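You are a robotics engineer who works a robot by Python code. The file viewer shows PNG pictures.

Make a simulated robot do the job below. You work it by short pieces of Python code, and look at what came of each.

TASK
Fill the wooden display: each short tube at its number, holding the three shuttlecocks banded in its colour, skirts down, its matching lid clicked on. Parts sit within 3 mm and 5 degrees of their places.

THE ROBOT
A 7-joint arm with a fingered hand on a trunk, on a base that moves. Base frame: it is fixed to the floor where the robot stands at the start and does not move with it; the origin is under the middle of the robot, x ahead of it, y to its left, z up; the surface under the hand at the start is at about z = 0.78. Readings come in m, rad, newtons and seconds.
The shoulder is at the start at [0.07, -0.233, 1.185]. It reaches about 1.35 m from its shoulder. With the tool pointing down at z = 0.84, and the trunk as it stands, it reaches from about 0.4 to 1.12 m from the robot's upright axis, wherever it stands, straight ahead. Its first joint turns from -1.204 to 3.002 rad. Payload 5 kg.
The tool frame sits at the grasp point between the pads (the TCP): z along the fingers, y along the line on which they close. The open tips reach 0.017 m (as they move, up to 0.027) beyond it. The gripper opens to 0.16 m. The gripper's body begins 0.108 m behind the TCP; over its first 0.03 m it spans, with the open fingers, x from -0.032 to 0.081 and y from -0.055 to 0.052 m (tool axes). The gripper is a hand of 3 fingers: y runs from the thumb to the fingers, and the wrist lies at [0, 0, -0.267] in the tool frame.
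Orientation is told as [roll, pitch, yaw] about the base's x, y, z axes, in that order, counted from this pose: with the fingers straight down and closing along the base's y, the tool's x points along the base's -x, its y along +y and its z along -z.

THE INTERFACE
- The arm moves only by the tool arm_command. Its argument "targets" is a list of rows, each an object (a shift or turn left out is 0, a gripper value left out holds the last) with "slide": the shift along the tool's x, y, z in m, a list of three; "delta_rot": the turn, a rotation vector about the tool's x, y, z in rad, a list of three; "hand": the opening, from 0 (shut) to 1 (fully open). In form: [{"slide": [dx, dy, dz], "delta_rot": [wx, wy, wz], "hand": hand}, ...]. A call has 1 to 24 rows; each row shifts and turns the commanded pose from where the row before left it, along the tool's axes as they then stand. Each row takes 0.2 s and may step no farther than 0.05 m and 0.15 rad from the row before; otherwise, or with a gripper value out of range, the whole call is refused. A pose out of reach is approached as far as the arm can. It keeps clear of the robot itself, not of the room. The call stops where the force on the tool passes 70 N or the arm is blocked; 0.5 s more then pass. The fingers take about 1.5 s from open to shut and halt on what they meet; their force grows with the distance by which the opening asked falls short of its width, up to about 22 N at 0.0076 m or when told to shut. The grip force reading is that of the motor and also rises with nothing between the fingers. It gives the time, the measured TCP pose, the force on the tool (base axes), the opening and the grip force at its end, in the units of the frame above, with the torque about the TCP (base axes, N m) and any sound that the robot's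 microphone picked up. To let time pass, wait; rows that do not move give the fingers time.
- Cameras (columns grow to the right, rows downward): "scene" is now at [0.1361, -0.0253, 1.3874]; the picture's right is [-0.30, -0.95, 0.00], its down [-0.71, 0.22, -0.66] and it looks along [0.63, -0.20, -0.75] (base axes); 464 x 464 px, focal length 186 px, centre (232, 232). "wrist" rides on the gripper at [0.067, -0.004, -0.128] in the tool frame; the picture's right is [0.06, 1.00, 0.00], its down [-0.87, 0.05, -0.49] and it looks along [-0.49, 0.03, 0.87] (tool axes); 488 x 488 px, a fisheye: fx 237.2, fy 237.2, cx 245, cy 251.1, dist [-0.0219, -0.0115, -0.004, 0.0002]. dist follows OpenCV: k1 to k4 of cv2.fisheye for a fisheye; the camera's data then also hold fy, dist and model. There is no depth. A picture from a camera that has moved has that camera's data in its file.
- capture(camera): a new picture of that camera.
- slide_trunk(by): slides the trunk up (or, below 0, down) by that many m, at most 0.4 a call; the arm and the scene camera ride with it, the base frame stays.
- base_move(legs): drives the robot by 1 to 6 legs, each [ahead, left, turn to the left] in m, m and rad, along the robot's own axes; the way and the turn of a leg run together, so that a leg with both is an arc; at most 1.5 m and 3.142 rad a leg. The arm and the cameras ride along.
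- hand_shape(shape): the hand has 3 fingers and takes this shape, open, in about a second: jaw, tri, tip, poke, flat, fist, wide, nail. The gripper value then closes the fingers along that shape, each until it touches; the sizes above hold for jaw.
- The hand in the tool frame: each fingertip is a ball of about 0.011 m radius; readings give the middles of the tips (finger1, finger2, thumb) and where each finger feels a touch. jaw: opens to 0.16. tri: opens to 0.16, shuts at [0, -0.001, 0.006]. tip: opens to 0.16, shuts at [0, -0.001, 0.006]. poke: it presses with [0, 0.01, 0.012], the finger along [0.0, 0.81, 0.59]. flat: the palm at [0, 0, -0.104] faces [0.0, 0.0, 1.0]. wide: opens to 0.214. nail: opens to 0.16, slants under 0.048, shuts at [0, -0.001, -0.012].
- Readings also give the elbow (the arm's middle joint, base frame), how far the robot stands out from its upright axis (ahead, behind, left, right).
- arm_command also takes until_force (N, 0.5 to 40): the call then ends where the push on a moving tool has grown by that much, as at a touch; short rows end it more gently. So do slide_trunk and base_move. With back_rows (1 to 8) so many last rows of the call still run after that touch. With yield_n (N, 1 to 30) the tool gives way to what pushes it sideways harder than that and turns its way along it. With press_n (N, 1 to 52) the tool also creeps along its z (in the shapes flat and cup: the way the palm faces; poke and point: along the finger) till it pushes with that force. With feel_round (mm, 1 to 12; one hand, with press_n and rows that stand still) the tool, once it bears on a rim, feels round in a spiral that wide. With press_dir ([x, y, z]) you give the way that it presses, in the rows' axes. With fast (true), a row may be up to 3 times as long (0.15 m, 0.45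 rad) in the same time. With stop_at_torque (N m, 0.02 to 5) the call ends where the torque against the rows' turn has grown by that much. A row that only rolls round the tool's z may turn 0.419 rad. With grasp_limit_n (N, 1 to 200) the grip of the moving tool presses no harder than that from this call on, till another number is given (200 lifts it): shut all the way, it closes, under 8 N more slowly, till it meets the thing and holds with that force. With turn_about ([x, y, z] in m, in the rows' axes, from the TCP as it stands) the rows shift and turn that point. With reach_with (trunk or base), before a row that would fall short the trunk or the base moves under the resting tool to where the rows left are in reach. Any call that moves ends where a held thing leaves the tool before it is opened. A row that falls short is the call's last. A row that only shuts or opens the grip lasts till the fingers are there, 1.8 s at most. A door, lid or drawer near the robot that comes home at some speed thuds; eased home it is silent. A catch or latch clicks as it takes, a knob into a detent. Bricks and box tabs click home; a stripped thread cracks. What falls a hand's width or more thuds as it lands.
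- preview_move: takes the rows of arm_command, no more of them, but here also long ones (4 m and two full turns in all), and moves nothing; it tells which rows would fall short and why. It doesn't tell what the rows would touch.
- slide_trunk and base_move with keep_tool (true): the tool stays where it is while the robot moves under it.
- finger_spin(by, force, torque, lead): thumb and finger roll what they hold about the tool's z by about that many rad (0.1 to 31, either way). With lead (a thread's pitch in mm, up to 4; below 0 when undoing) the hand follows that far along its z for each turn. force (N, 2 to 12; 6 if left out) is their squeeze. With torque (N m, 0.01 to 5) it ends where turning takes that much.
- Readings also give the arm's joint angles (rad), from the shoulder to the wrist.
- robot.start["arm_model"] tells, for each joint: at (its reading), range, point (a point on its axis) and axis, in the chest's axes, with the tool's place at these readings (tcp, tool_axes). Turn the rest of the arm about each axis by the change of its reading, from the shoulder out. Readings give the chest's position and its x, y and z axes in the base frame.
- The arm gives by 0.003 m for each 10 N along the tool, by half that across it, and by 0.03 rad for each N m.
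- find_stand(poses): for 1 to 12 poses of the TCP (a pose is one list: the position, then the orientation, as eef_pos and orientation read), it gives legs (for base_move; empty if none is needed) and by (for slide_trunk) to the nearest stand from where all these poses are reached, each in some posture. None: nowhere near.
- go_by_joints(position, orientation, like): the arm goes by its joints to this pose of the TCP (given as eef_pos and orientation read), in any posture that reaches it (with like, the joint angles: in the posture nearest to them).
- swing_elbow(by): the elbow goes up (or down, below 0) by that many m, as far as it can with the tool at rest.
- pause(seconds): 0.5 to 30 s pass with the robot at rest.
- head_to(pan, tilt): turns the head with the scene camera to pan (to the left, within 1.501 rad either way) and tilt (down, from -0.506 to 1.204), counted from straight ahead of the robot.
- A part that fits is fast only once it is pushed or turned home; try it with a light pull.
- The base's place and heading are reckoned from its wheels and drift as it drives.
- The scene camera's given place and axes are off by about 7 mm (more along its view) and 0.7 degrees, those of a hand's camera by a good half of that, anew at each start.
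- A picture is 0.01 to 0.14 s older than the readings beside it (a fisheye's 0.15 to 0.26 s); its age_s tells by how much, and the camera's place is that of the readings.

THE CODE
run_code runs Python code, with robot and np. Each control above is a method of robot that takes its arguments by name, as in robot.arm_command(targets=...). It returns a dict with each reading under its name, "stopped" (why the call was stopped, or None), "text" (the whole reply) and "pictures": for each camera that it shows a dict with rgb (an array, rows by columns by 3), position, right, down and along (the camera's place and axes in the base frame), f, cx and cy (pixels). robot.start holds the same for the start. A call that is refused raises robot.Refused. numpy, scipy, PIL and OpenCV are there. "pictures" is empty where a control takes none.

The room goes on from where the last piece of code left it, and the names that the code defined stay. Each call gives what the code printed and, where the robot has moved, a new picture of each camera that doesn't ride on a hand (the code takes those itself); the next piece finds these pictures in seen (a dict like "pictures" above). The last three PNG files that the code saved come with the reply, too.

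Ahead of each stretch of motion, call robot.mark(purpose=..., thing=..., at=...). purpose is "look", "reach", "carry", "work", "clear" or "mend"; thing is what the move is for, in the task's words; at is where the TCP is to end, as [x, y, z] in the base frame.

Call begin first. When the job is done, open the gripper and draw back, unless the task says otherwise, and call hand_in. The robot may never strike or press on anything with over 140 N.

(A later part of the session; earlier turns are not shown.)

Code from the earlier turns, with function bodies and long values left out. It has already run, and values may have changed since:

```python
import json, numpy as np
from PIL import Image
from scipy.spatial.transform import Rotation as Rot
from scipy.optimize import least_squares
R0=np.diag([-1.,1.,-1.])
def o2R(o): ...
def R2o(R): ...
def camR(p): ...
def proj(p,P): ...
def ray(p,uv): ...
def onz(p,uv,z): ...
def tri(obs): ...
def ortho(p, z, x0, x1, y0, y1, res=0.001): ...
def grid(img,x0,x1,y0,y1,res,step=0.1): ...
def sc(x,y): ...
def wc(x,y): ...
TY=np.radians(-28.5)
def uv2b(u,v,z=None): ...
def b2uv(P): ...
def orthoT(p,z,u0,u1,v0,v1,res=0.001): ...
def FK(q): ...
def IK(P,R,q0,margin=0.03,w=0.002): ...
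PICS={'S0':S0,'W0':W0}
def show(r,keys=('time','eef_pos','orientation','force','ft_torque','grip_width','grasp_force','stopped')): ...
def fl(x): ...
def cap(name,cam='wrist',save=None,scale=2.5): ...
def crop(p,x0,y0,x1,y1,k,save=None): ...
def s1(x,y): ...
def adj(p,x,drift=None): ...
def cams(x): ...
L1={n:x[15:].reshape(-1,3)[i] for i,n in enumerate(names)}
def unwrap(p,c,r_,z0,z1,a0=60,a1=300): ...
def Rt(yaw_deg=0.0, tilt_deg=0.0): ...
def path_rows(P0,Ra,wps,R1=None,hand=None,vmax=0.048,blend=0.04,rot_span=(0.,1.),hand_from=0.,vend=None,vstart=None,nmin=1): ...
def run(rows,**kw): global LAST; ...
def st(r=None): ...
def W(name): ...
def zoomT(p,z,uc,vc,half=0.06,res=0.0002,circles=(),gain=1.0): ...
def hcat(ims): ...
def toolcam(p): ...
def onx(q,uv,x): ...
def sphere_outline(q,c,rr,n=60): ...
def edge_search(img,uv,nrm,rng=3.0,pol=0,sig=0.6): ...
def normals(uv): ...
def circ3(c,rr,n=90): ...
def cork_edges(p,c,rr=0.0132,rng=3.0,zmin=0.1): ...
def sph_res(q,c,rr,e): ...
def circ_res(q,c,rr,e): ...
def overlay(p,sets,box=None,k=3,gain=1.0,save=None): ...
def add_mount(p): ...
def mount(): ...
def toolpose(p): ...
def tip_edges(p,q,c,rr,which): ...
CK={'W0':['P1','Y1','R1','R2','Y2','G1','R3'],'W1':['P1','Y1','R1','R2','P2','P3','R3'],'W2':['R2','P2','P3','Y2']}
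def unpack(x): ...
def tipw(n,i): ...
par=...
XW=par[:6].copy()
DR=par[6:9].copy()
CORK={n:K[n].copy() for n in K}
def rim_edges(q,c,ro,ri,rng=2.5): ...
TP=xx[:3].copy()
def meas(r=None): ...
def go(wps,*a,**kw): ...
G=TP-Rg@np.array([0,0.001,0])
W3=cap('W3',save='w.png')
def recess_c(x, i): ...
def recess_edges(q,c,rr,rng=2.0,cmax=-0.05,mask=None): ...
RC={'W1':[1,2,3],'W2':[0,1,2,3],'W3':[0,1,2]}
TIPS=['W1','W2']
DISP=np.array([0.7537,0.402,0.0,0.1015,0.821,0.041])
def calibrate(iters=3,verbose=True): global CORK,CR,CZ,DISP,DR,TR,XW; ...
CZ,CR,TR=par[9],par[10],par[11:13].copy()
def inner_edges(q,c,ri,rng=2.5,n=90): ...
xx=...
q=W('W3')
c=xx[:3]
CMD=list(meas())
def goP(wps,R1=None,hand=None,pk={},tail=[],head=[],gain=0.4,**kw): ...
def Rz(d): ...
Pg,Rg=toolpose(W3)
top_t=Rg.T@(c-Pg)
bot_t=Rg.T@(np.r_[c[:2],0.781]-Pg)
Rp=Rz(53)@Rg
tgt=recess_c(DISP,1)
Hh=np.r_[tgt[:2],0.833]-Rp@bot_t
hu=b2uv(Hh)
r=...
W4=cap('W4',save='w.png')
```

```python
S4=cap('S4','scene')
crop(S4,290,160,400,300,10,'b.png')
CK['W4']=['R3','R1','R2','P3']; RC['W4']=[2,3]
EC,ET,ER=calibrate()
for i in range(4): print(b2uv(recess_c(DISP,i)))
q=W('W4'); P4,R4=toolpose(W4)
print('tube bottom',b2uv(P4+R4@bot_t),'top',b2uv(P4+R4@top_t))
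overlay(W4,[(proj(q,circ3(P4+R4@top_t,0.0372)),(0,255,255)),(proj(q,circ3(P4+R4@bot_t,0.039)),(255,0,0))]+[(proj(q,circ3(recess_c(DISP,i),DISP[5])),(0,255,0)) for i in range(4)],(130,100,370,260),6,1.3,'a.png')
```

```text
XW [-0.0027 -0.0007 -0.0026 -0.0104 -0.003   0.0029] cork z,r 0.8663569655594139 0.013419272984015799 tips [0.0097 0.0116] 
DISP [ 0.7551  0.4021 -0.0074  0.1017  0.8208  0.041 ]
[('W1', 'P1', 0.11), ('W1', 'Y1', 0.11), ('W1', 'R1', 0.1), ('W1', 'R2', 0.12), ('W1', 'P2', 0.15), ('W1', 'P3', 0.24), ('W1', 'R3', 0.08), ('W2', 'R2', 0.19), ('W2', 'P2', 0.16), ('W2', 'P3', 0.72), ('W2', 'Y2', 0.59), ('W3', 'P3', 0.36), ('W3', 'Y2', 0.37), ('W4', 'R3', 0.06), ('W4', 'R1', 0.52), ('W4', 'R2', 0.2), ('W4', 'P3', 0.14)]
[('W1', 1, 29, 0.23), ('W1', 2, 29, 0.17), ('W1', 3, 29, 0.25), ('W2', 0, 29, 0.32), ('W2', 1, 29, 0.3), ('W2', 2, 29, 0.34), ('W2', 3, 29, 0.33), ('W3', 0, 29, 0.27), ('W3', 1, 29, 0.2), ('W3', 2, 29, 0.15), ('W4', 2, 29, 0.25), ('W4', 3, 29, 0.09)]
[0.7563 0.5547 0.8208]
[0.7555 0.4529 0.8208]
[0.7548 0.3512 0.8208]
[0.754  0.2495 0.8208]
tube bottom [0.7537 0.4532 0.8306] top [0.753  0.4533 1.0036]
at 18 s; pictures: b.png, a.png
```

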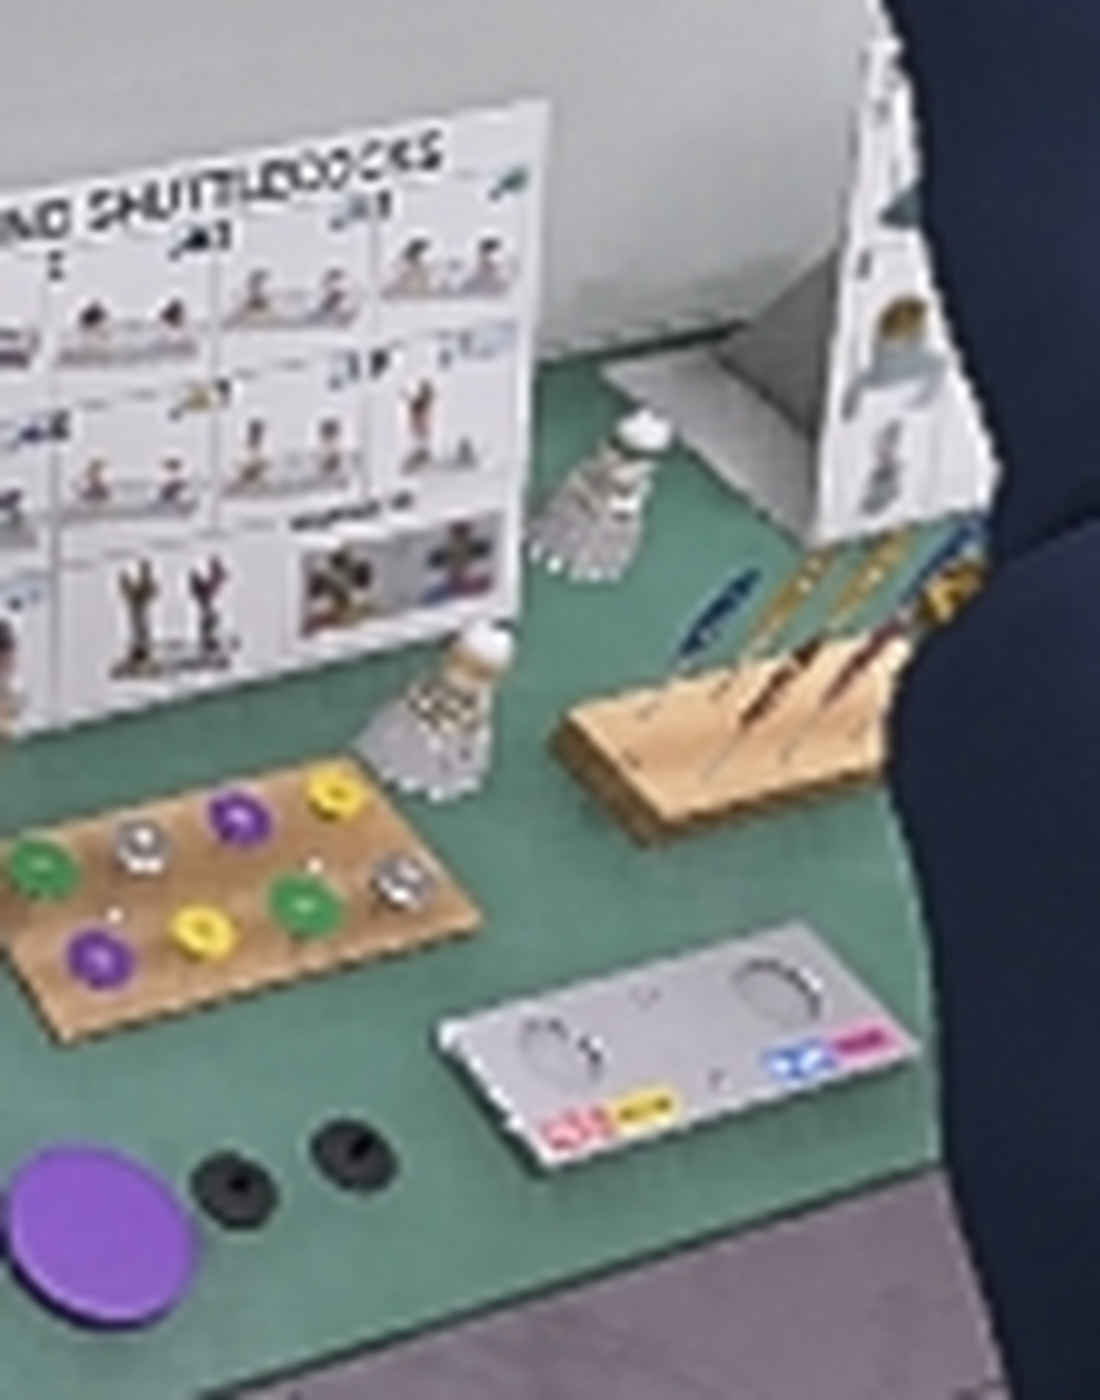

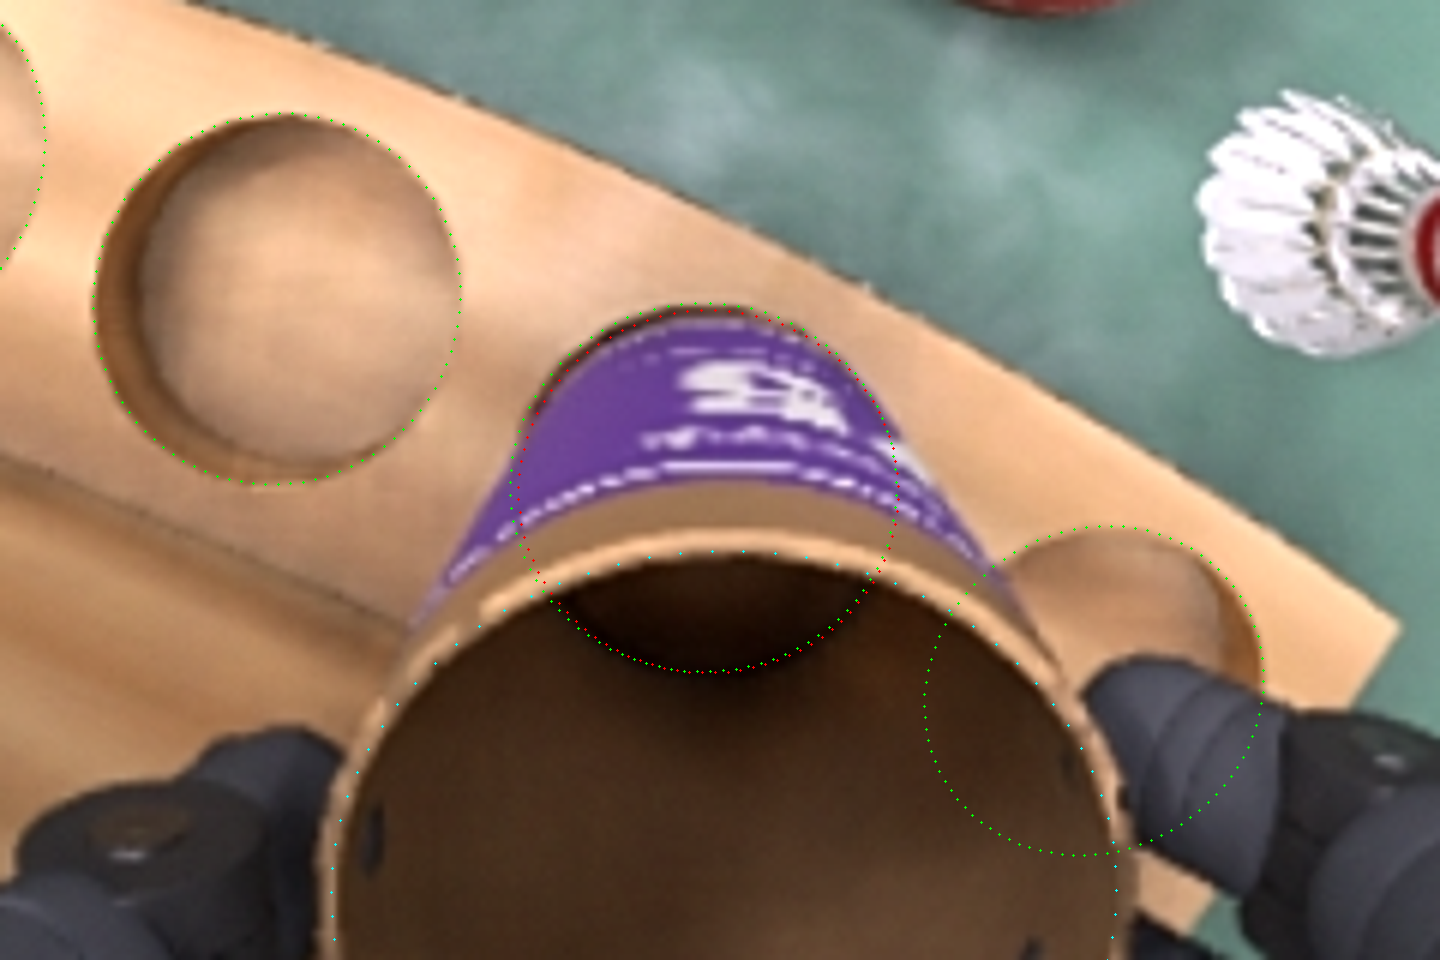

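```python
tgt=recess_c(DISP,1); d=np.r_[(tgt-(P4+R4@bot_t))[:2],0]
Pc=P4+0.5*(CMD[0]-P4)+d; print(b2uv(CMD[0]),b2uv(Pc))
robot.mark(purpose='carry',thing='purple tube 75',at=fl(np.r_[Pc[:2],0.952]))
r=goP([np.r_[Pc[:2],0.984],np.r_[Pc[:2],0.946]],CMD[1],pk=dict(vmax=0.005,vstart=0.005,vend=0.003,blend=0.002),until_force=4)
W5=cap('W5',save='w.png')
```

```text
[0.7551 0.4548 0.9898] [0.7565 0.4542 0.9891]
t=18.9 uvz [0.7571 0.4554 0.9794] rpy [-0.22 -0.27 22.85] F [0.3, -0.6, 1.5] w 0.0709 gf 10.0 stopped stopped in row 4: the force on the tool changed by as much as was asked; the commanded pose now lies on the row's line, as far along as the tool got
    touch: [[0.0136, 0.0371, 0.0059], [-0.0118, 0.037, 0.0063], [-0.0007, -0.0402, 0.0048]] | joints allow a turn about the tool's z of: [2.269, -3.84] | stopped in row 4: the force on the tool changed by as much as was asked; the commanded pose now lies on the row's line, as far along as the tool got
    rows 10 at [0.7571 0.4554 0.9794] err mm [ 0.6  1.2 33.4] deg [-0.12 -0.06 -0.05]
at 19 s; pictures: scene, w.png
```

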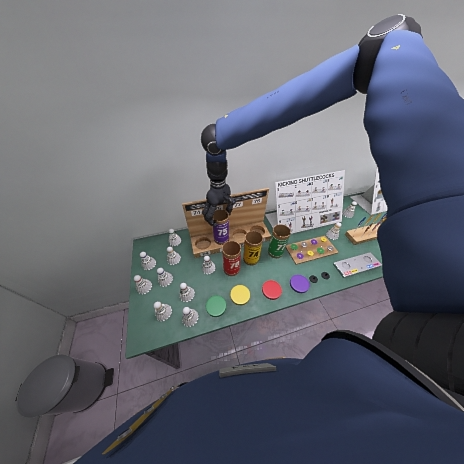

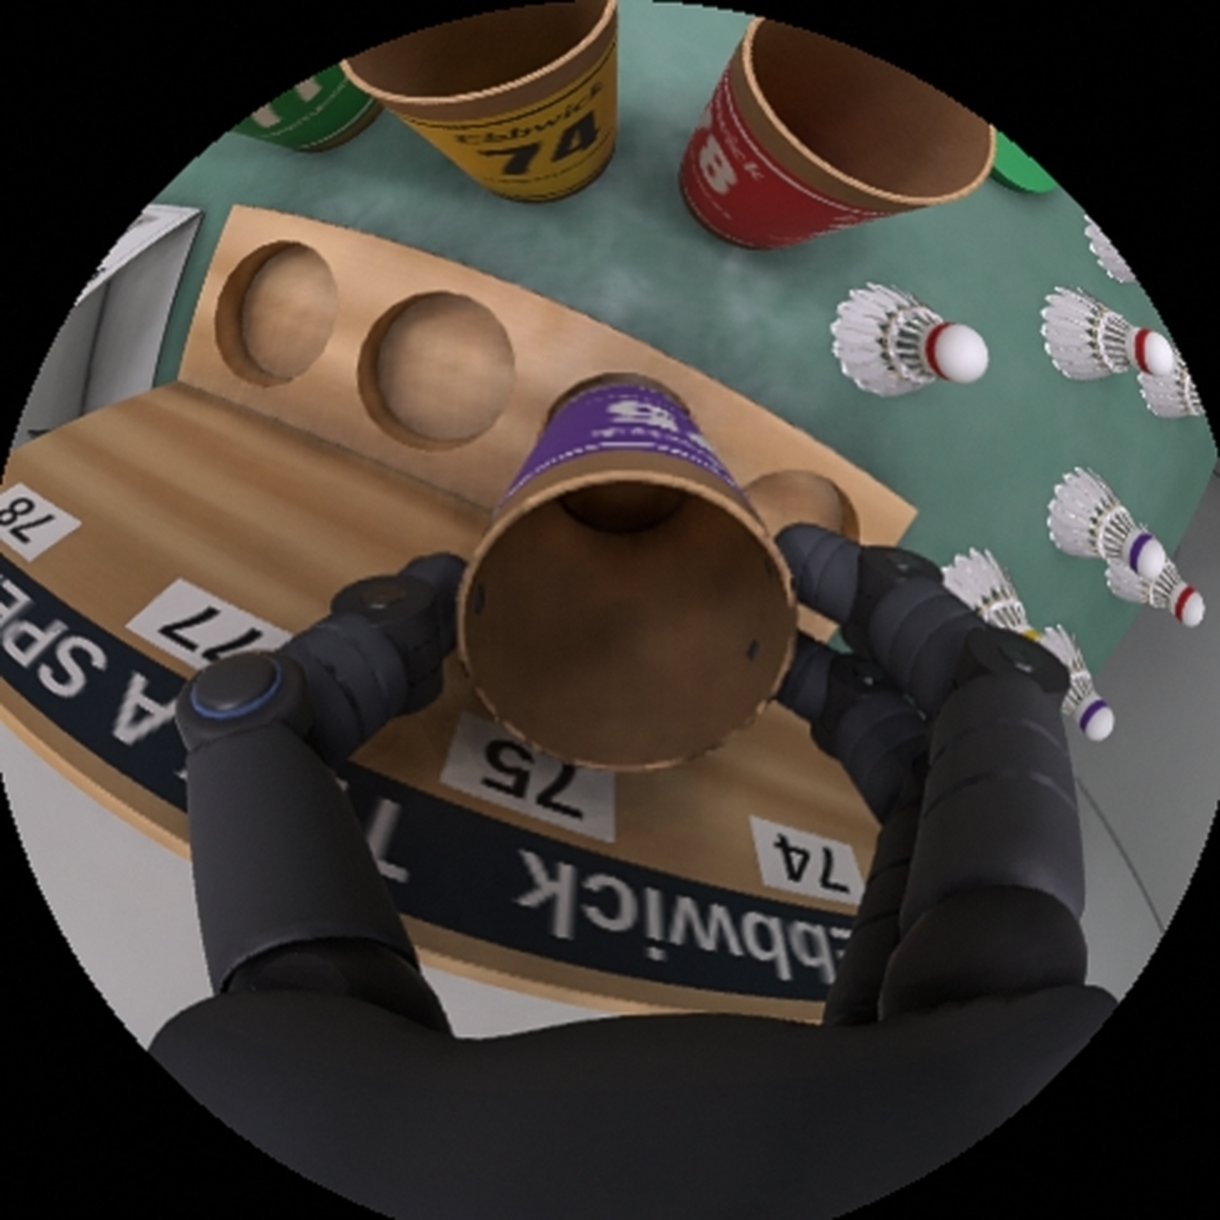

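```python
q=W('W5'); P5,R5=toolpose(W5)
print('tube bottom',b2uv(P5+R5@bot_t),'recess',b2uv(tgt))
b=P5+R5@bot_t
a=overlay(W5,[],(205,135,290,195),16,1.4)
bb=overlay(W5,[(proj(q,circ3(b,0.039)),(255,0,0)),(proj(q,circ3(tgt,DISP[5])),(0,255,0))],(205,135,290,195),16,1.4)
Image.fromarray(np.vstack([np.array(a),np.array(bb)])).save('a.png')
for i in (2,3):
    xx=recess_c(DISP,i); e=recess_edges(q,xx,DISP[5],2,cmax=0.3)
    s_=least_squares(lambda x:circ_res(q,np.r_[x[:2],DISP[4]],DISP[5],e),xx[:2],loss='soft_l1',f_scale=0.3); print(i,b2uv(np.r_[s_.x,0]),b2uv(xx))
```

```text
tube bottom [0.7564 0.4543 0.8217] recess [0.7555 0.4529 0.8208]
2 [0.7548 0.3512 0.    ] [0.7548 0.3512 0.8208]
3 [0.7537 0.2491 0.    ] [0.754  0.2495 0.8208]
at 19 s; pictures: a.png
```

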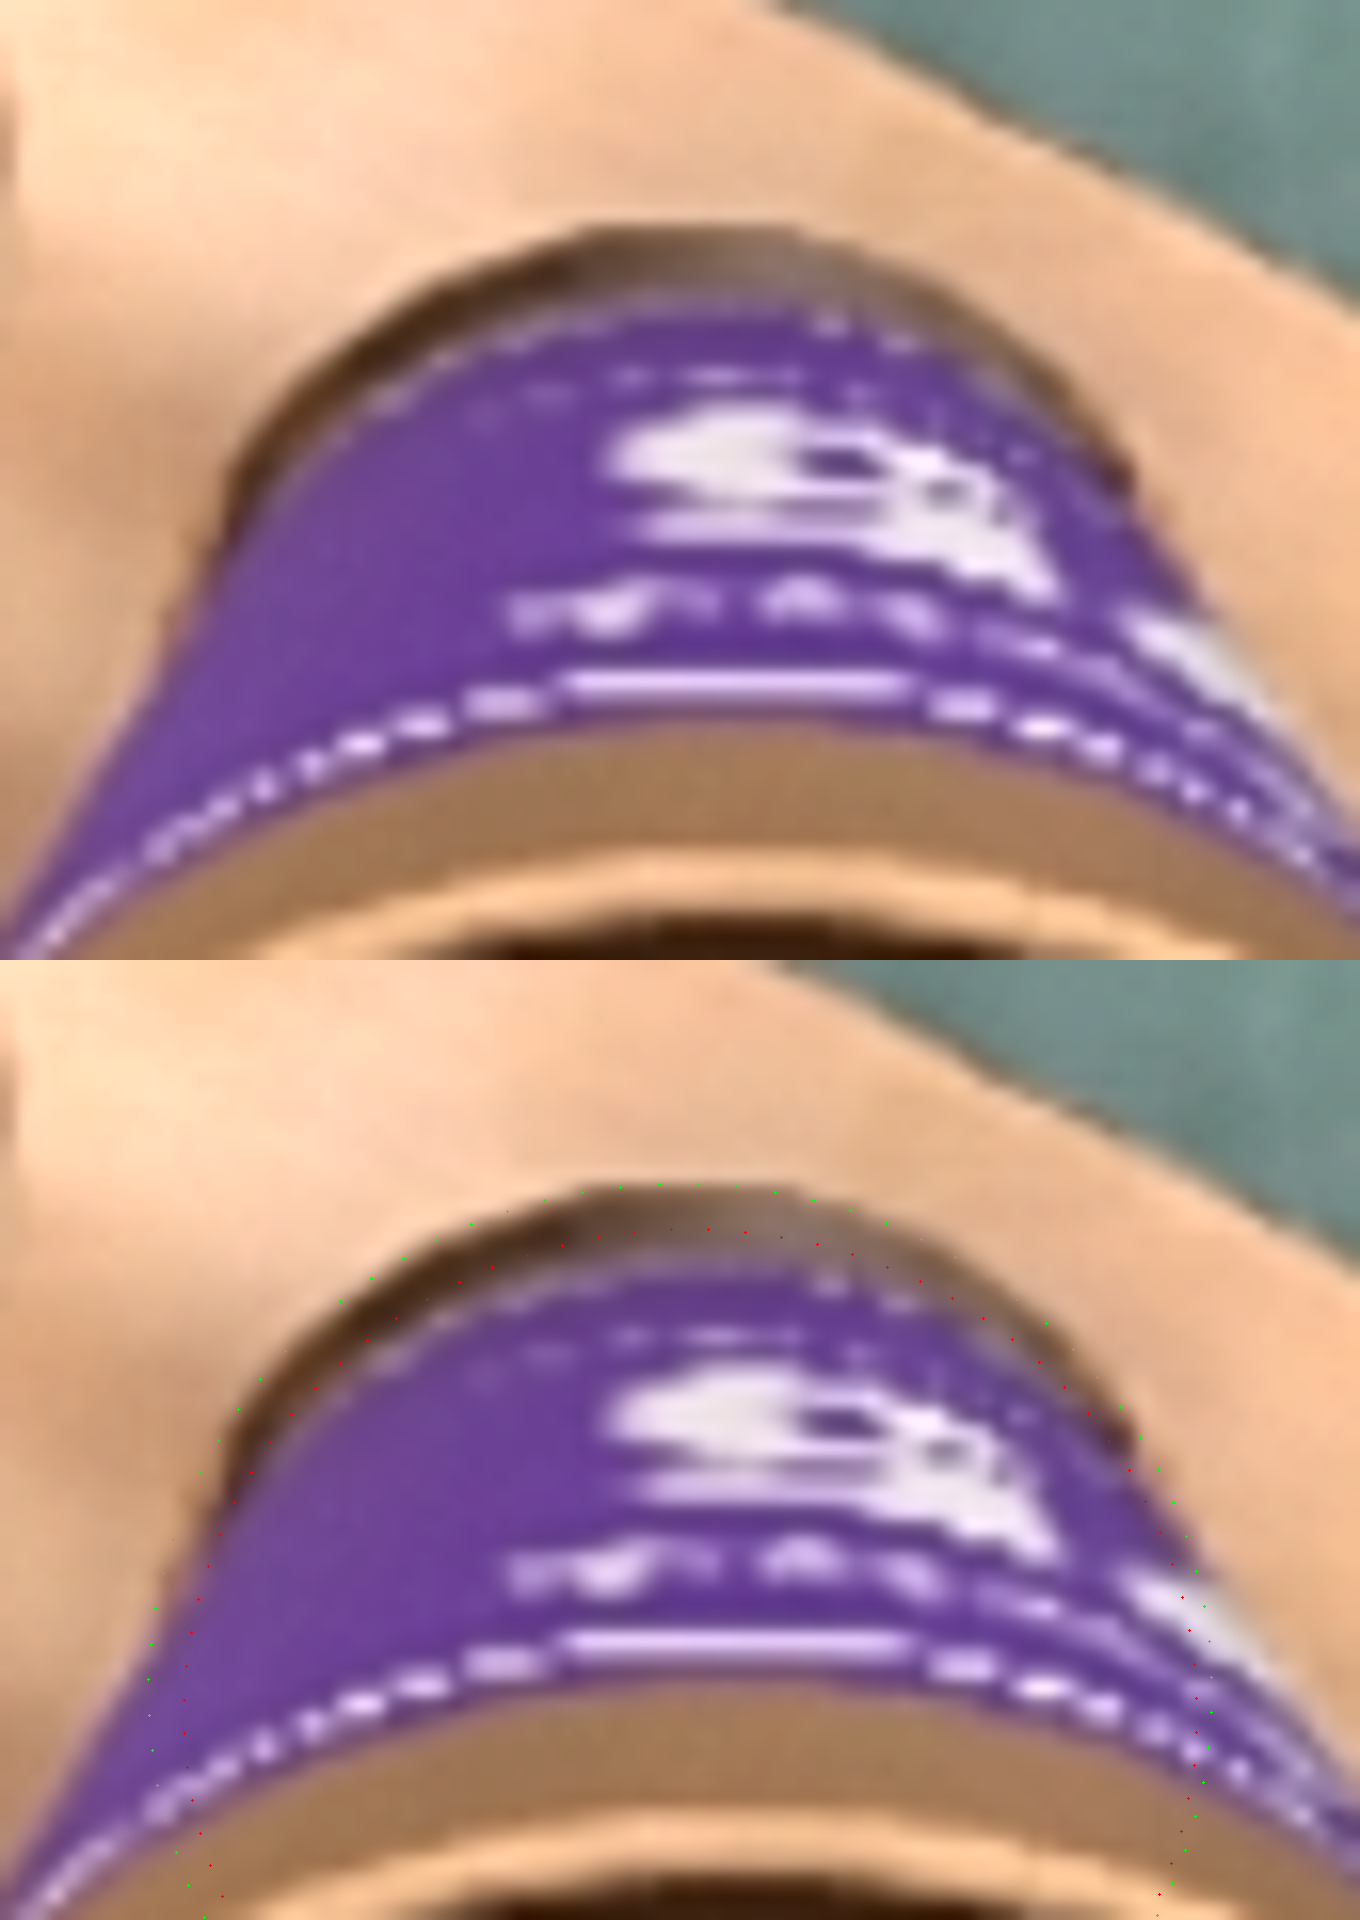

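```python
Pc=P5+uv2b(-0.0017,-0.0018,0)
r=goP([Pc+[0,0,0.0012],np.r_[Pc[:2],0.946]],CMD[1],pk=dict(vmax=0.005,vstart=0.0015,vend=0.003,blend=0.0003),until_force=4,gain=0.1)
W6=cap('W6',save='w.png')
```

```text
t=21.5 uvz [0.7558 0.4528 0.9478] rpy [-0.28 -0.33 22.89] F [-0.4, -0.2, 2.4] w 0.0708 gf 10.2 stopped stopped in row 10: the force on the tool changed by as much as was asked; the commanded pose now lies on the row's line, as far along as the tool got
    touch: [[0.0136, 0.0365, 0.0053], [-0.0118, 0.0367, 0.0059], [0.0001, -0.0402, 0.005]] | joints allow a turn about the tool's z of: [2.269, -3.84] | stopped in row 10: the force on the tool changed by as much as was asked; the commanded pose now lies on the row's line, as far along as the tool got
    rows 10 at [0.7558 0.4528 0.9478] err mm [ 0.4 -0.8  1.8] deg [-0.07 -0.05  0.03]
at 22 s; pictures: scene, w.png
```

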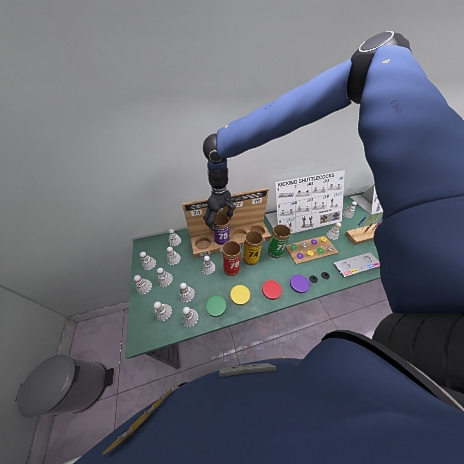

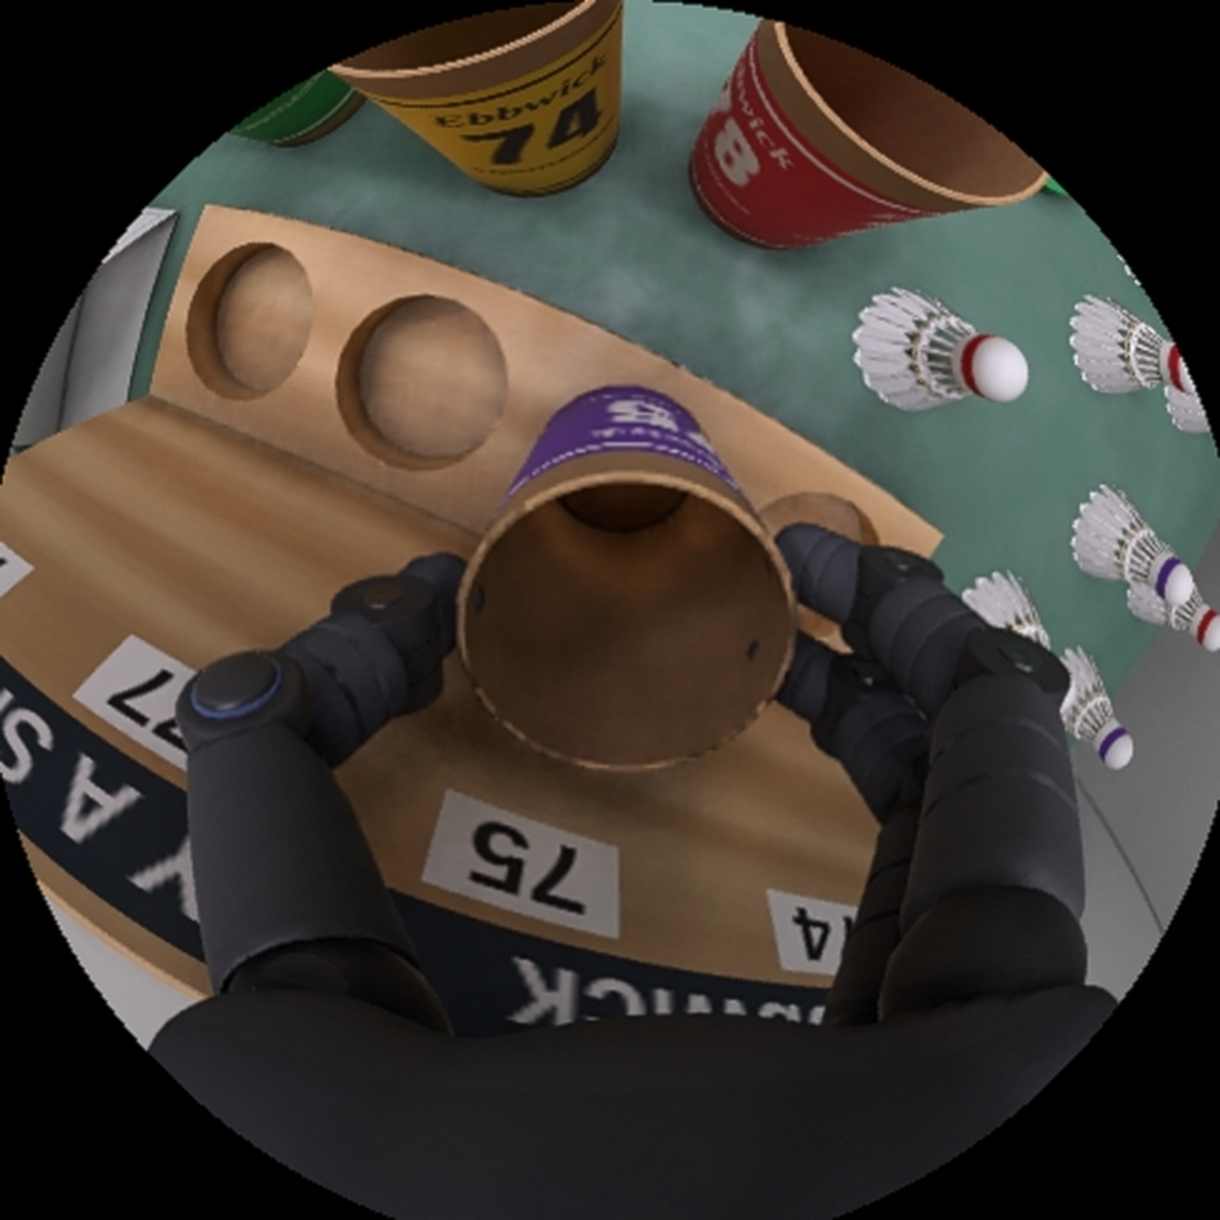

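```python
def tcam(n):
    p=W(n); P,R=toolpose(PICS[n]); q=dict(p); q['position']=R.T@(p['position']-P); q['right'],q['down'],q['along']=(R.T@camR(p)).T; return q
for n,pp in {'W1':[(261,597),(233,686),(993,579),(1042,661)],'W2':[(322,597),(213,690),(955,570),(1043,660)],'W6':[(381,599),(233,686),(905,566),(1022,655)]}.items():
    tc=tcam(n); a=[onx(tc,wc(*uv),x_) for uv,x_ in zip(pp,(0.012,0.015,0.025,0.027))]; t=PICS[n]['tips']
    print(n,'thumb',t[2][1:],a[0][1:],a[1][1:],np.round([np.linalg.norm(t[2][1:]-a[0][1:]),np.linalg.norm(a[1][1:]-a[0][1:])],4),' f1',t[0][1:],a[2][1:],a[3][1:],np.round([np.linalg.norm(t[0][1:]-a[2][1:]),np.linalg.norm(a[3][1:]-a[2][1:])],4))
# board top edge
q=W('W4'); 
for uv in [(420,905),(700,980),(100,765)]:
    d=ray(q,wc(*uv)); du=b2uv(d); o=b2uv(q['position']); print('board top',o+du*(0.8105-o[0])/du[0])
q=W('W4')
for uv in [(195,385),(460,510)]: print('board foot',b2uv(onz(q,wc(*uv),DISP[4])))
# the other tubes
def fit_rim(names,c,ri=0.0373,freez=False,rng=4):
    xx=np.array(c,float)
    for it in range(4):
        E=[(W(n),inner_edges(W(n),xx,ri,rng if it<2 else 1.5)) for n in names]
        E=[(q,e[np.linalg.norm(e-[245,251],axis=1)<238]) for q,e in E]
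        s_=least_squares(lambda x:np.concatenate([circ_res(q,np.r_[x[:2],x[2] if freez else xx[2]],ri,e) for q,e in E]),xx if freez else xx[:2],loss='soft_l1',f_scale=0.3)
        xx[:len(s_.x)]=s_.x
    print('rim',names,b2uv(xx),[len(e) for q,e in E],'med res %.2f'%np.median(np.abs(s_.fun)))
    return xx
TR_=fit_rim(['W4','W5'],uv2b(0.590,0.449,0.954),rng=5); TY_=fit_rim(['W4','W5'],uv2b(0.619,0.337,0.954),rng=5)
q=W('W4'); overlay(W4,[(proj(q,circ3(TR_,0.0373)),(0,255,255)),(proj(q,circ3(TY_,0.0373)),(0,255,255)),(proj(q,circ3(np.r_[TR_[:2],0.781],0.039)),(255,255,0)),(proj(q,circ3(np.r_[TY_[:2],0.781],0.039)),(255,255,0))],(80,0,420,130),4,1.3,'a.png')
```

```text
W1 thumb [-0.0919  0.0049] [-0.0856 -0.0219] [-0.0693 -0.0596] [0.0275 0.041 ]  f1 [0.0901 0.0066] [ 0.0875 -0.0174] [ 0.0719 -0.058 ] [0.0241 0.0435]
W2 thumb [-0.0659  0.0053] [-0.0691 -0.0208] [-0.0729 -0.0613] [0.0262 0.0408]  f1 [0.0637 0.0057] [ 0.0768 -0.0146] [ 0.0725 -0.0576] [0.0242 0.0432]
W6 thumb [-0.0487  0.0047] [-0.0544 -0.0205] [-0.0693 -0.0596] [0.0259 0.0418]  f1 [0.0448 0.0063] [ 0.0615 -0.0157] [ 0.0677 -0.0562] [0.0276 0.041 ]
board top [0.8105 0.4307 1.048 ]
board top [0.8105 0.503  1.0495]
board top [0.8105 0.3467 1.0529]
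board foot [0.808  0.2005 0.8208]
board foot [0.8183 0.3897 0.8208]
rim ['W4', 'W5'] [0.5899 0.4504 0.954 ] [47, 40] med res 0.30
rim ['W4', 'W5'] [0.6173 0.3391 0.954 ] [34, 26] med res 0.20
at 22 s; pictures: a.png
```

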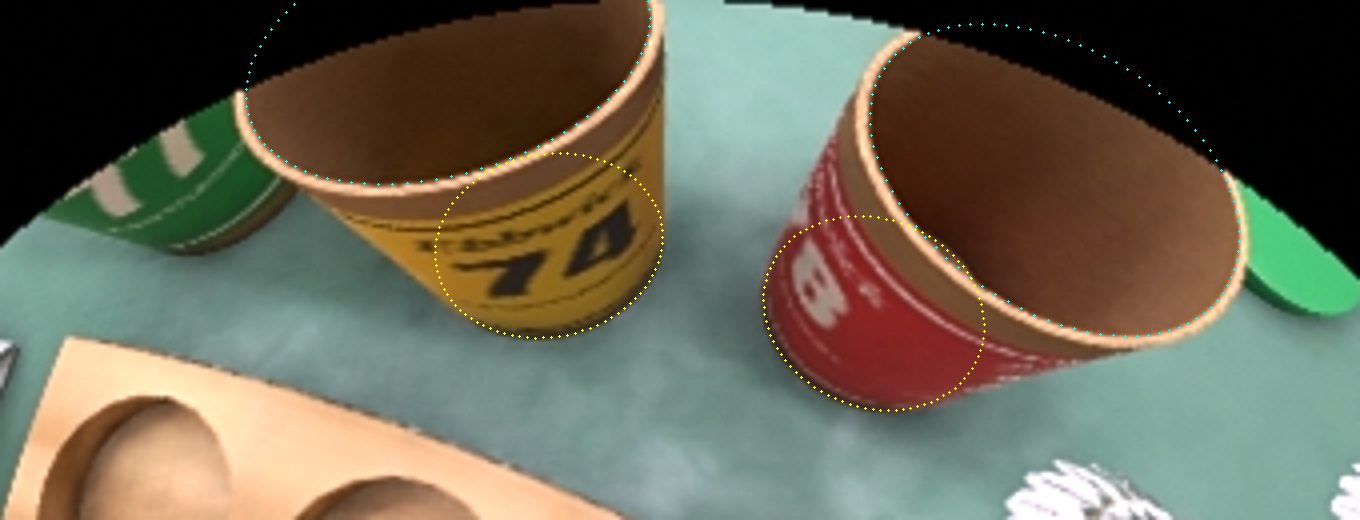

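```python
def hand_spheres(w):
    ws=[0.0,0.025,0.071,0.1087,0.16]; I=lambda a:np.interp(w,ws,a)
    th=[(0,-(w/2+0.012),0.005,0.0118),(0,I([-.024,-.035,-.0544,-.069,-.0856]),-0.0205,0.0135),(0,I([-.055,-.061,-.069,-.073,-.0693]),-0.06,0.017),(0,-0.04,-0.104,0.017)]
    ch=[th]
    for x_ in(0.015,-0.015):
        ch.append([(x_,w/2+0.0095,0.006,0.0098),(x_,I([.030,.042,.0615,.077,.0875]),-0.0152,0.0115),(x_,I([.054,.06,.068,.0725,.072]),-0.057,0.0135),(x_,0.04,-0.104,0.014)])
    S=[]
    for c_ in ch:
        c_=np.array(c_)
        for a,b in zip(c_[:-1],c_[1:]):
            for t in np.linspace(0,1,7): S.append(a+(b-a)*t)
    for z_ in np.arange(-0.109,-0.17,-0.012):
        for x_ in np.linspace(-0.030,0.076,10):
            for y_ in np.linspace(-0.05,0.05,9):
                if x_<0.032 or abs(y_)<0.03: S.append((x_,y_,z_,0.005))
    for z_ in np.arange(-0.17,-0.33,-0.02): S.append((0,0,z_,0.04 if z_>-0.22 else 0.055))
    return np.array(S)
def clear(P,R,w,cyls=(),board=True,extra=()):
    S=hand_spheres(w); X=b2uv(P+S[:,:3]@R.T); out=[]
    for (u,v,zt,rr) in cyls:
        dr=np.hypot(X[:,0]-u,X[:,1]-v)-rr; dz=X[:,2]-zt
        d=np.where((dr>0)&(dz>0),np.hypot(dr,dz),np.maximum(dr,dz)); out.append((d-S[:,3]).min())
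    boxes=([((0.810,0.19,0.78),(0.825,0.615,1.051))] if board else [])+list(extra)
    for lo,hi in boxes:
        dd=np.maximum(np.array(lo)-X,X-np.array(hi)); d=np.linalg.norm(np.maximum(dd,0),axis=1)+np.minimum(dd.max(1),0); out.append((d-S[:,3]).min())
    return np.round(np.array(out)*1000,1)
def rc(i): return b2uv(recess_c(DISP,i))
cy=lambda i,zt=0.963,rr=0.039:(rc(i)[0],rc(i)[1],zt,rr)
print('now',clear(*meas(),0.09))
for tilt in(0,12,20):
  for yaw in(0,20,30,40,50,60):
    R=Rt(yaw,tilt)
    print('tilt',tilt,'yaw',yaw,'place74',clear(uv2b(*rc(0)[:2],0.951),R,0.086,[cy(1)]),'place77',clear(uv2b(*rc(2)[:2],0.951),R,0.086,[cy(1)]),
      'pickY(red,green)',clear(uv2b(0.617,0.339,0.942),Rt(yaw-11,tilt),0.092,[(0.59,0.45,0.954,0.039),(0.62,0.198,0.954,0.039)],False))
```

```text
now [5.]
tilt 0 yaw 0 place74 [-8.7 20.4] place77 [-11.   21.8] pickY(red,green) [-3.  29.3]
tilt 0 yaw 20 place74 [-0.9  7.3] place77 [-11.5   8.4] pickY(red,green) [-5.5 27.8]
tilt 0 yaw 30 place74 [7.  1.4] place77 [-7.3  2.9] pickY(red,green) [-5.7 31.9]
tilt 0 yaw 40 place74 [16.5 -8.6] place77 [ 1.8 -7.1] pickY(red,green) [-6.5 38.7]
tilt 0 yaw 50 place74 [ 26.6 -17.3] place77 [ 13.2 -15.8] pickY(red,green) [-2.5 47.4]
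tilt 0 yaw 60 place74 [ 36.9 -24.4] place77 [ 24.5 -22.9] pickY(red,green) [ 5.8 57.3]
tilt 12 yaw 0 place74 [-8.6 28. ] place77 [-11.7  29.5] pickY(red,green) [-4.7 29.4]
tilt 12 yaw 20 place74 [-1.2 22.5] place77 [-13.1  24. ] pickY(red,green) [-6.4 28. ]
tilt 12 yaw 30 place74 [ 6.7 14. ] place77 [-7.4 15.5] pickY(red,green) [-7.7 32. ]
tilt 12 yaw 40 place74 [15.9  4.8] place77 [3.  6.3] pickY(red,green) [-8.  38.7]
tilt 12 yaw 50 place74 [25.8 -3.7] place77 [14.  -2.2] pickY(red,green) [-2.8 47.2]
tilt 12 yaw 60 place74 [ 36.  -10.6] place77 [23.6 -9.1] pickY(red,green) [ 6.2 57. ]
tilt 20 yaw 0 place74 [-8.6 27.8] place77 [-11.   29.3] pickY(red,green) [-5.9 29.6]
tilt 20 yaw 20 place74 [-1.1 22.6] place77 [-12.7  24.1] pickY(red,green) [-6.6 28.1]
tilt 20 yaw 30 place74 [ 6.7 14.4] place77 [-6.7 15.9] pickY(red,green) [-8.4 32.2]
tilt 20 yaw 40 place74 [15.8  7. ] place77 [3.5 8.5] pickY(red,green) [-8.1 38.7]
tilt 20 yaw 50 place74 [25.6  0.6] place77 [13.5  2.1] pickY(red,green) [-2.6 47.2]
tilt 20 yaw 60 place74 [35.6 -4.5] place77 [22.5 -3. ] pickY(red,green) [ 6.3 56.9]
at 22 s; pictures: none, as the robot has not moved
```

```python
def Rt(yaw_deg=0.,pitch_deg=0.):
    # yaw from the table's axes; pitch>0 leans the wrist toward the camera side, about the closing line
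    return Rot.from_euler('z',TY+np.radians(yaw_deg)).as_matrix()@Rot.from_euler('y',-np.radians(pitch_deg)).as_matrix()@R0
for dep in(0.004,0.008):
 for tilt in(0,10,15,20):
  print('dep',dep,'pitch',tilt,' '.join('| y%d 74%s 77%s'%(yaw,clear(uv2b(*rc(0)[:2],0.963-dep),Rt(yaw,tilt),0.086,[cy(1)]),clear(uv2b(*rc(2)[:2],0.963-dep),Rt(yaw,tilt),0.086,[cy(1)])) for yaw in(28,36,40,44,48)))
print(b2uv(L1['tubeG']),b2uv(L1['tubeY']),b2uv(L1['tubeR']))
```

```text
dep 0.004 pitch 0 | y28 74[6.7 3.6] 77[-5.3  5.1] | y36 74[13.7 -4.8] 77[ 0.2 -3.3] | y40 74[17.5 -8.6] 77[ 3.7 -7.1] | y44 74[ 21.3 -12.3] 77[  7.6 -10.8] | y48 74[ 25.3 -15.7] 77[ 11.7 -14.2]
dep 0.004 pitch 10 | y28 74[ 5.5 12.8] 77[-3.6 14.3] | y36 74[12.1  3.7] 77[2.  5.2] | y40 74[15.8 -0.7] 77[5.5 0.8] | y44 74[19.6 -4.8] 77[ 9.2 -3.3] | y48 74[23.5 -8.8] 77[12.9 -7.2]
dep 0.004 pitch 15 | y28 74[ 4.7 15. ] 77[-2.6 16.5] | y36 74[11.2  7.8] 77[2.9 9.3] | y40 74[14.7  3.3] 77[6.1 4.8] | y44 74[18.3 -1.1] 77[9.6 0.4] | y48 74[22.1 -5.3] 77[13.1 -3.8]
dep 0.004 pitch 20 | y28 74[ 3.8 14.6] 77[-2.  16.1] | y36 74[10.   8.2] 77[3.4 9.7] | y40 74[13.3  5.3] 77[6.6 6.8] | y44 74[16.9  2.5] 77[9.8 4. ] | y48 74[20.6 -2. ] 77[13.  -0.5]
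dep 0.008 pitch 0 | y28 74[6.  3.6] 77[-7.1  5.1] | y36 74[13.1 -4.8] 77[-1.1 -3.3] | y40 74[17.  -8.6] 77[ 2.7 -7.1] | y44 74[ 20.9 -12.3] 77[  6.9 -10.8] | y48 74[ 24.9 -15.7] 77[ 11.2 -14.2]
dep 0.008 pitch 10 | y28 74[ 4.2 12.8] 77[-5.1 14.3] | y36 74[11.   3.7] 77[1.2 5.2] | y40 74[14.6 -0.7] 77[4.9 0.8] | y44 74[18.5 -4.8] 77[ 8.9 -3.3] | y48 74[22.4 -8.8] 77[12.9 -7.2]
dep 0.008 pitch 15 | y28 74[ 3.2 15. ] 77[-3.9 16.5] | y36 74[9.7 7.8] 77[2.2 9.3] | y40 74[13.3  3.3] 77[5.8 4.8] | y44 74[16.9 -1.1] 77[9.6 0.4] | y48 74[20.8 -5.3] 77[13.1 -3.8]
dep 0.008 pitch 20 | y28 74[ 2.  14.6] 77[-3.1 16.1] | y36 74[8.3 8.2] 77[3.  9.7] | y40 74[11.6  5.3] 77[6.5 6.8] | y44 74[15.2  2.5] 77[9.8 4. ] | y48 74[19. -2.] 77[13.  -0.5]
[0.6241 0.193  0.9406] [0.6211 0.3333 0.9435] [0.5921 0.447  0.9437]
at 22 s; pictures: none, as the robot has not moved
```

```python
def goP(wps,R1=None,hand=None,pk={},tail=[],head=[],gain=0.12,**kw):
    P,R=CMD
    rows,Pe,Re=path_rows(P,R,wps,R1,hand,**pk)
    r=run(head+rows+tail,**kw)
    Pm,Rm=meas()
    print('t=%.1f rows %d at'%(r['time'],len(rows)),b2uv(Pm),'err',np.round(b2uv(Pm-Pe)*1000,1),np.round(np.degrees(Rot.from_matrix(Rm@Re.T).as_rotvec()),2),'F',r['force'],'w',r['grip_width'],'gf',r['grasp_force'])
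    extra=[l for l in r['text'].split('\n') if not l.startswith(('time','eef_pos','orientation','force:','ft_torque','grip_width','grasp_force','shape','fingertips:','joint angles','joints allow','elbow','trunk travel','robot x','stands out','chest','head pan'))]
    if extra: print('   ',' | '.join(extra))
    if r['stopped']:
        a=np.array(wps[-2]) if len(wps)>1 else P; d=Pe-a; d/=np.linalg.norm(d); on=a+d*((Pm-a)@d)
        CMD[:]=[on,Re] if np.linalg.norm(on-Pm)<0.003 and 'line' in r['stopped'] else [Pm,Rm]
    else: CMD[:]=[Pe+gain*(Pm-Pe),Rot.from_rotvec(gain*Rot.from_matrix(Rm@Re.T).as_rotvec()).as_matrix()@Re]
    return r
def here(): return b2uv(CMD[0])
robot.mark(purpose='clear',thing='purple tube 75',at=fl(CMD[0]+[0,0,0.05]))
LAST=robot.arm_command(targets=[{'hand':0.55}]); st()
robot.mark(purpose='reach',thing='green tube 77',at=fl(uv2b(0.62,0.199,0.948)))
h=here()
r=go([(h[0],h[1],1.02),(0.62,0.205,1.025),(0.62,0.199,1.0)],Rt(38,15),hand=0.62,pk=dict(blend=[0.035,0.06],rot_span=(0.3,0.95),hand_from=0.3))
W7=cap('W7',save='w.png'); S7=cap('S7','scene')
```

```text
t=22.7 uvz [0.7557 0.4529 0.9475] rpy [-0.24 -0.35 22.9 ] F [-0.2, 0.3, -0.1] w 0.0882 gf 0.1 stopped None
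    mean force: [-0.25, -0.36, 0.65] | joints allow a turn about the tool's z of: [2.269, -3.84]
t=25.2 rows 10 at [0.6208 0.2013 0.9996] err [ 0.8  2.3 -0.4] [0.47 0.11 0.07] F [0.3, 0.2, -0.8] w 0.0969 gf 0.0
at 25 s; pictures: scene, w.png
```

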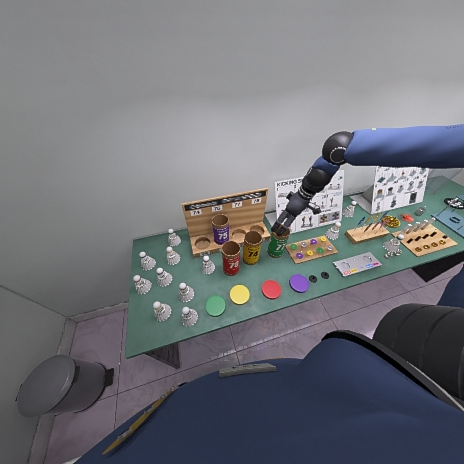

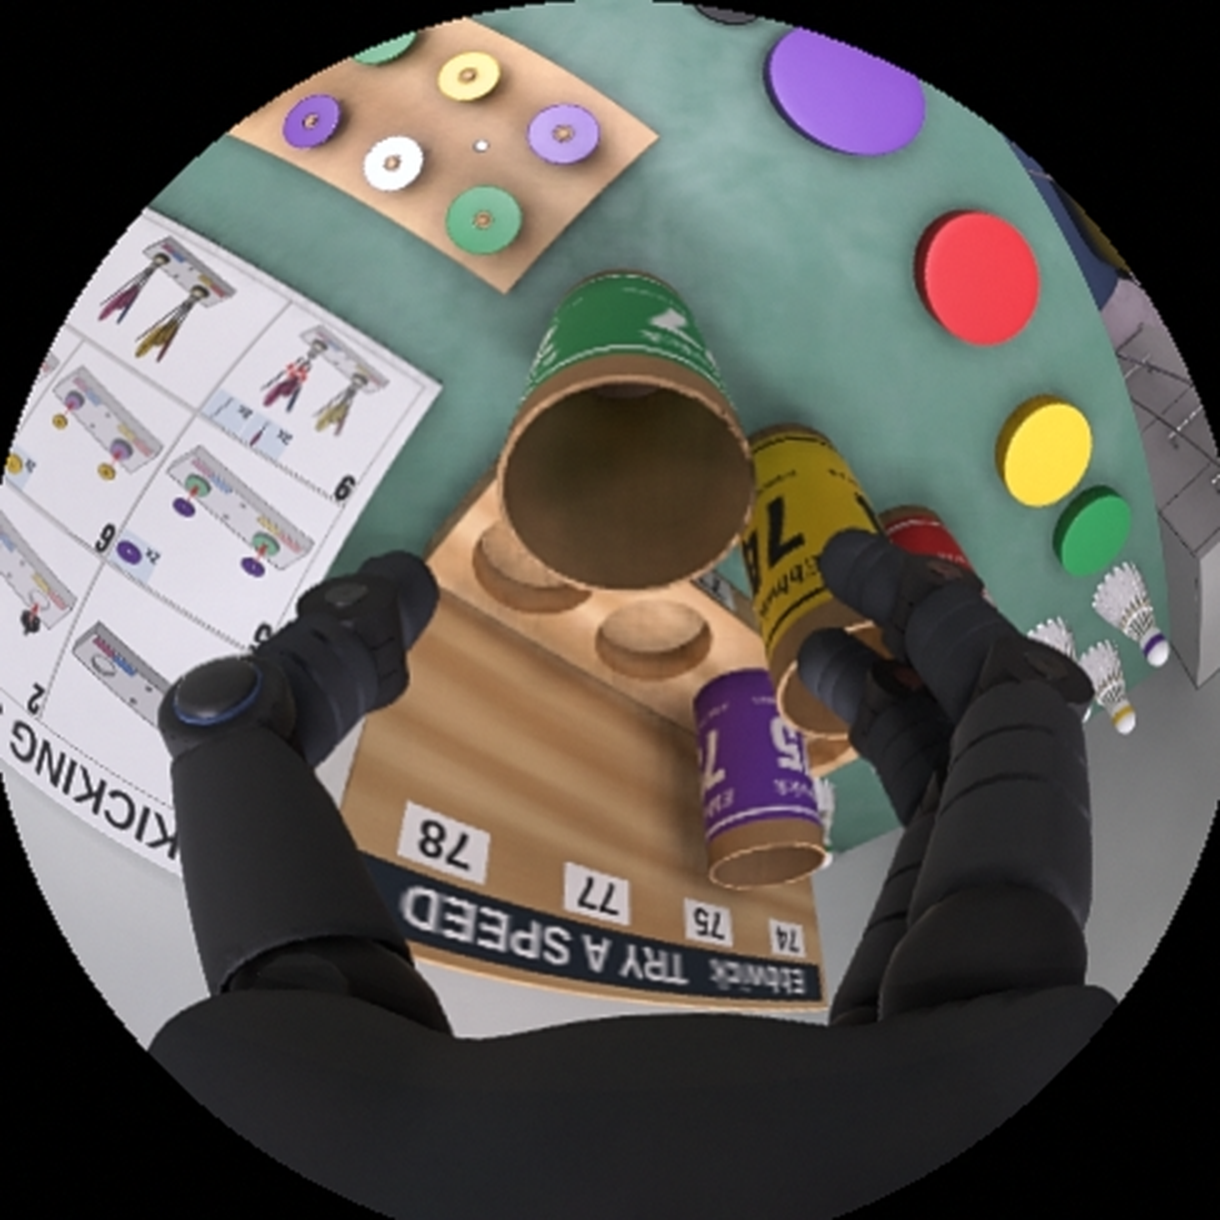

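```python
crop(S7,310,160,464,290,9,'a.png')
print(LAST['joint angles'],b2uv(np.array(LAST['elbow'])),LAST['chest position'])
TG_=fit_rim(['W7'],uv2b(0.62,0.199,0.954),rng=5)
q=W('W7'); overlay(W7,[(proj(q,circ3(TG_,0.0373)),(0,255,255)),(proj(q,circ3(np.r_[TG_[:2],0.781],0.039)),(255,255,0))]+[(proj(q,circ3(recess_c(DISP,i),DISP[5])),(0,255,0)) for i in (2,3)]+[(proj(q,circ3(np.r_[recess_c(DISP,1)[:2],0.963],0.0373)),(0,255,255))],(160,90,360,370),4,1.3,'b.png')
```

```text
[2.046, 1.271, -2.227, 2.183, -1.073, -0.051, 0.194] [ 0.2535 -0.1458  1.4511] [0.2974, 0.5329, 1.3848]
rim ['W7'] [0.6166 0.198  0.954 ] [87] med res 0.19
at 25 s; pictures: a.png, b.png
```

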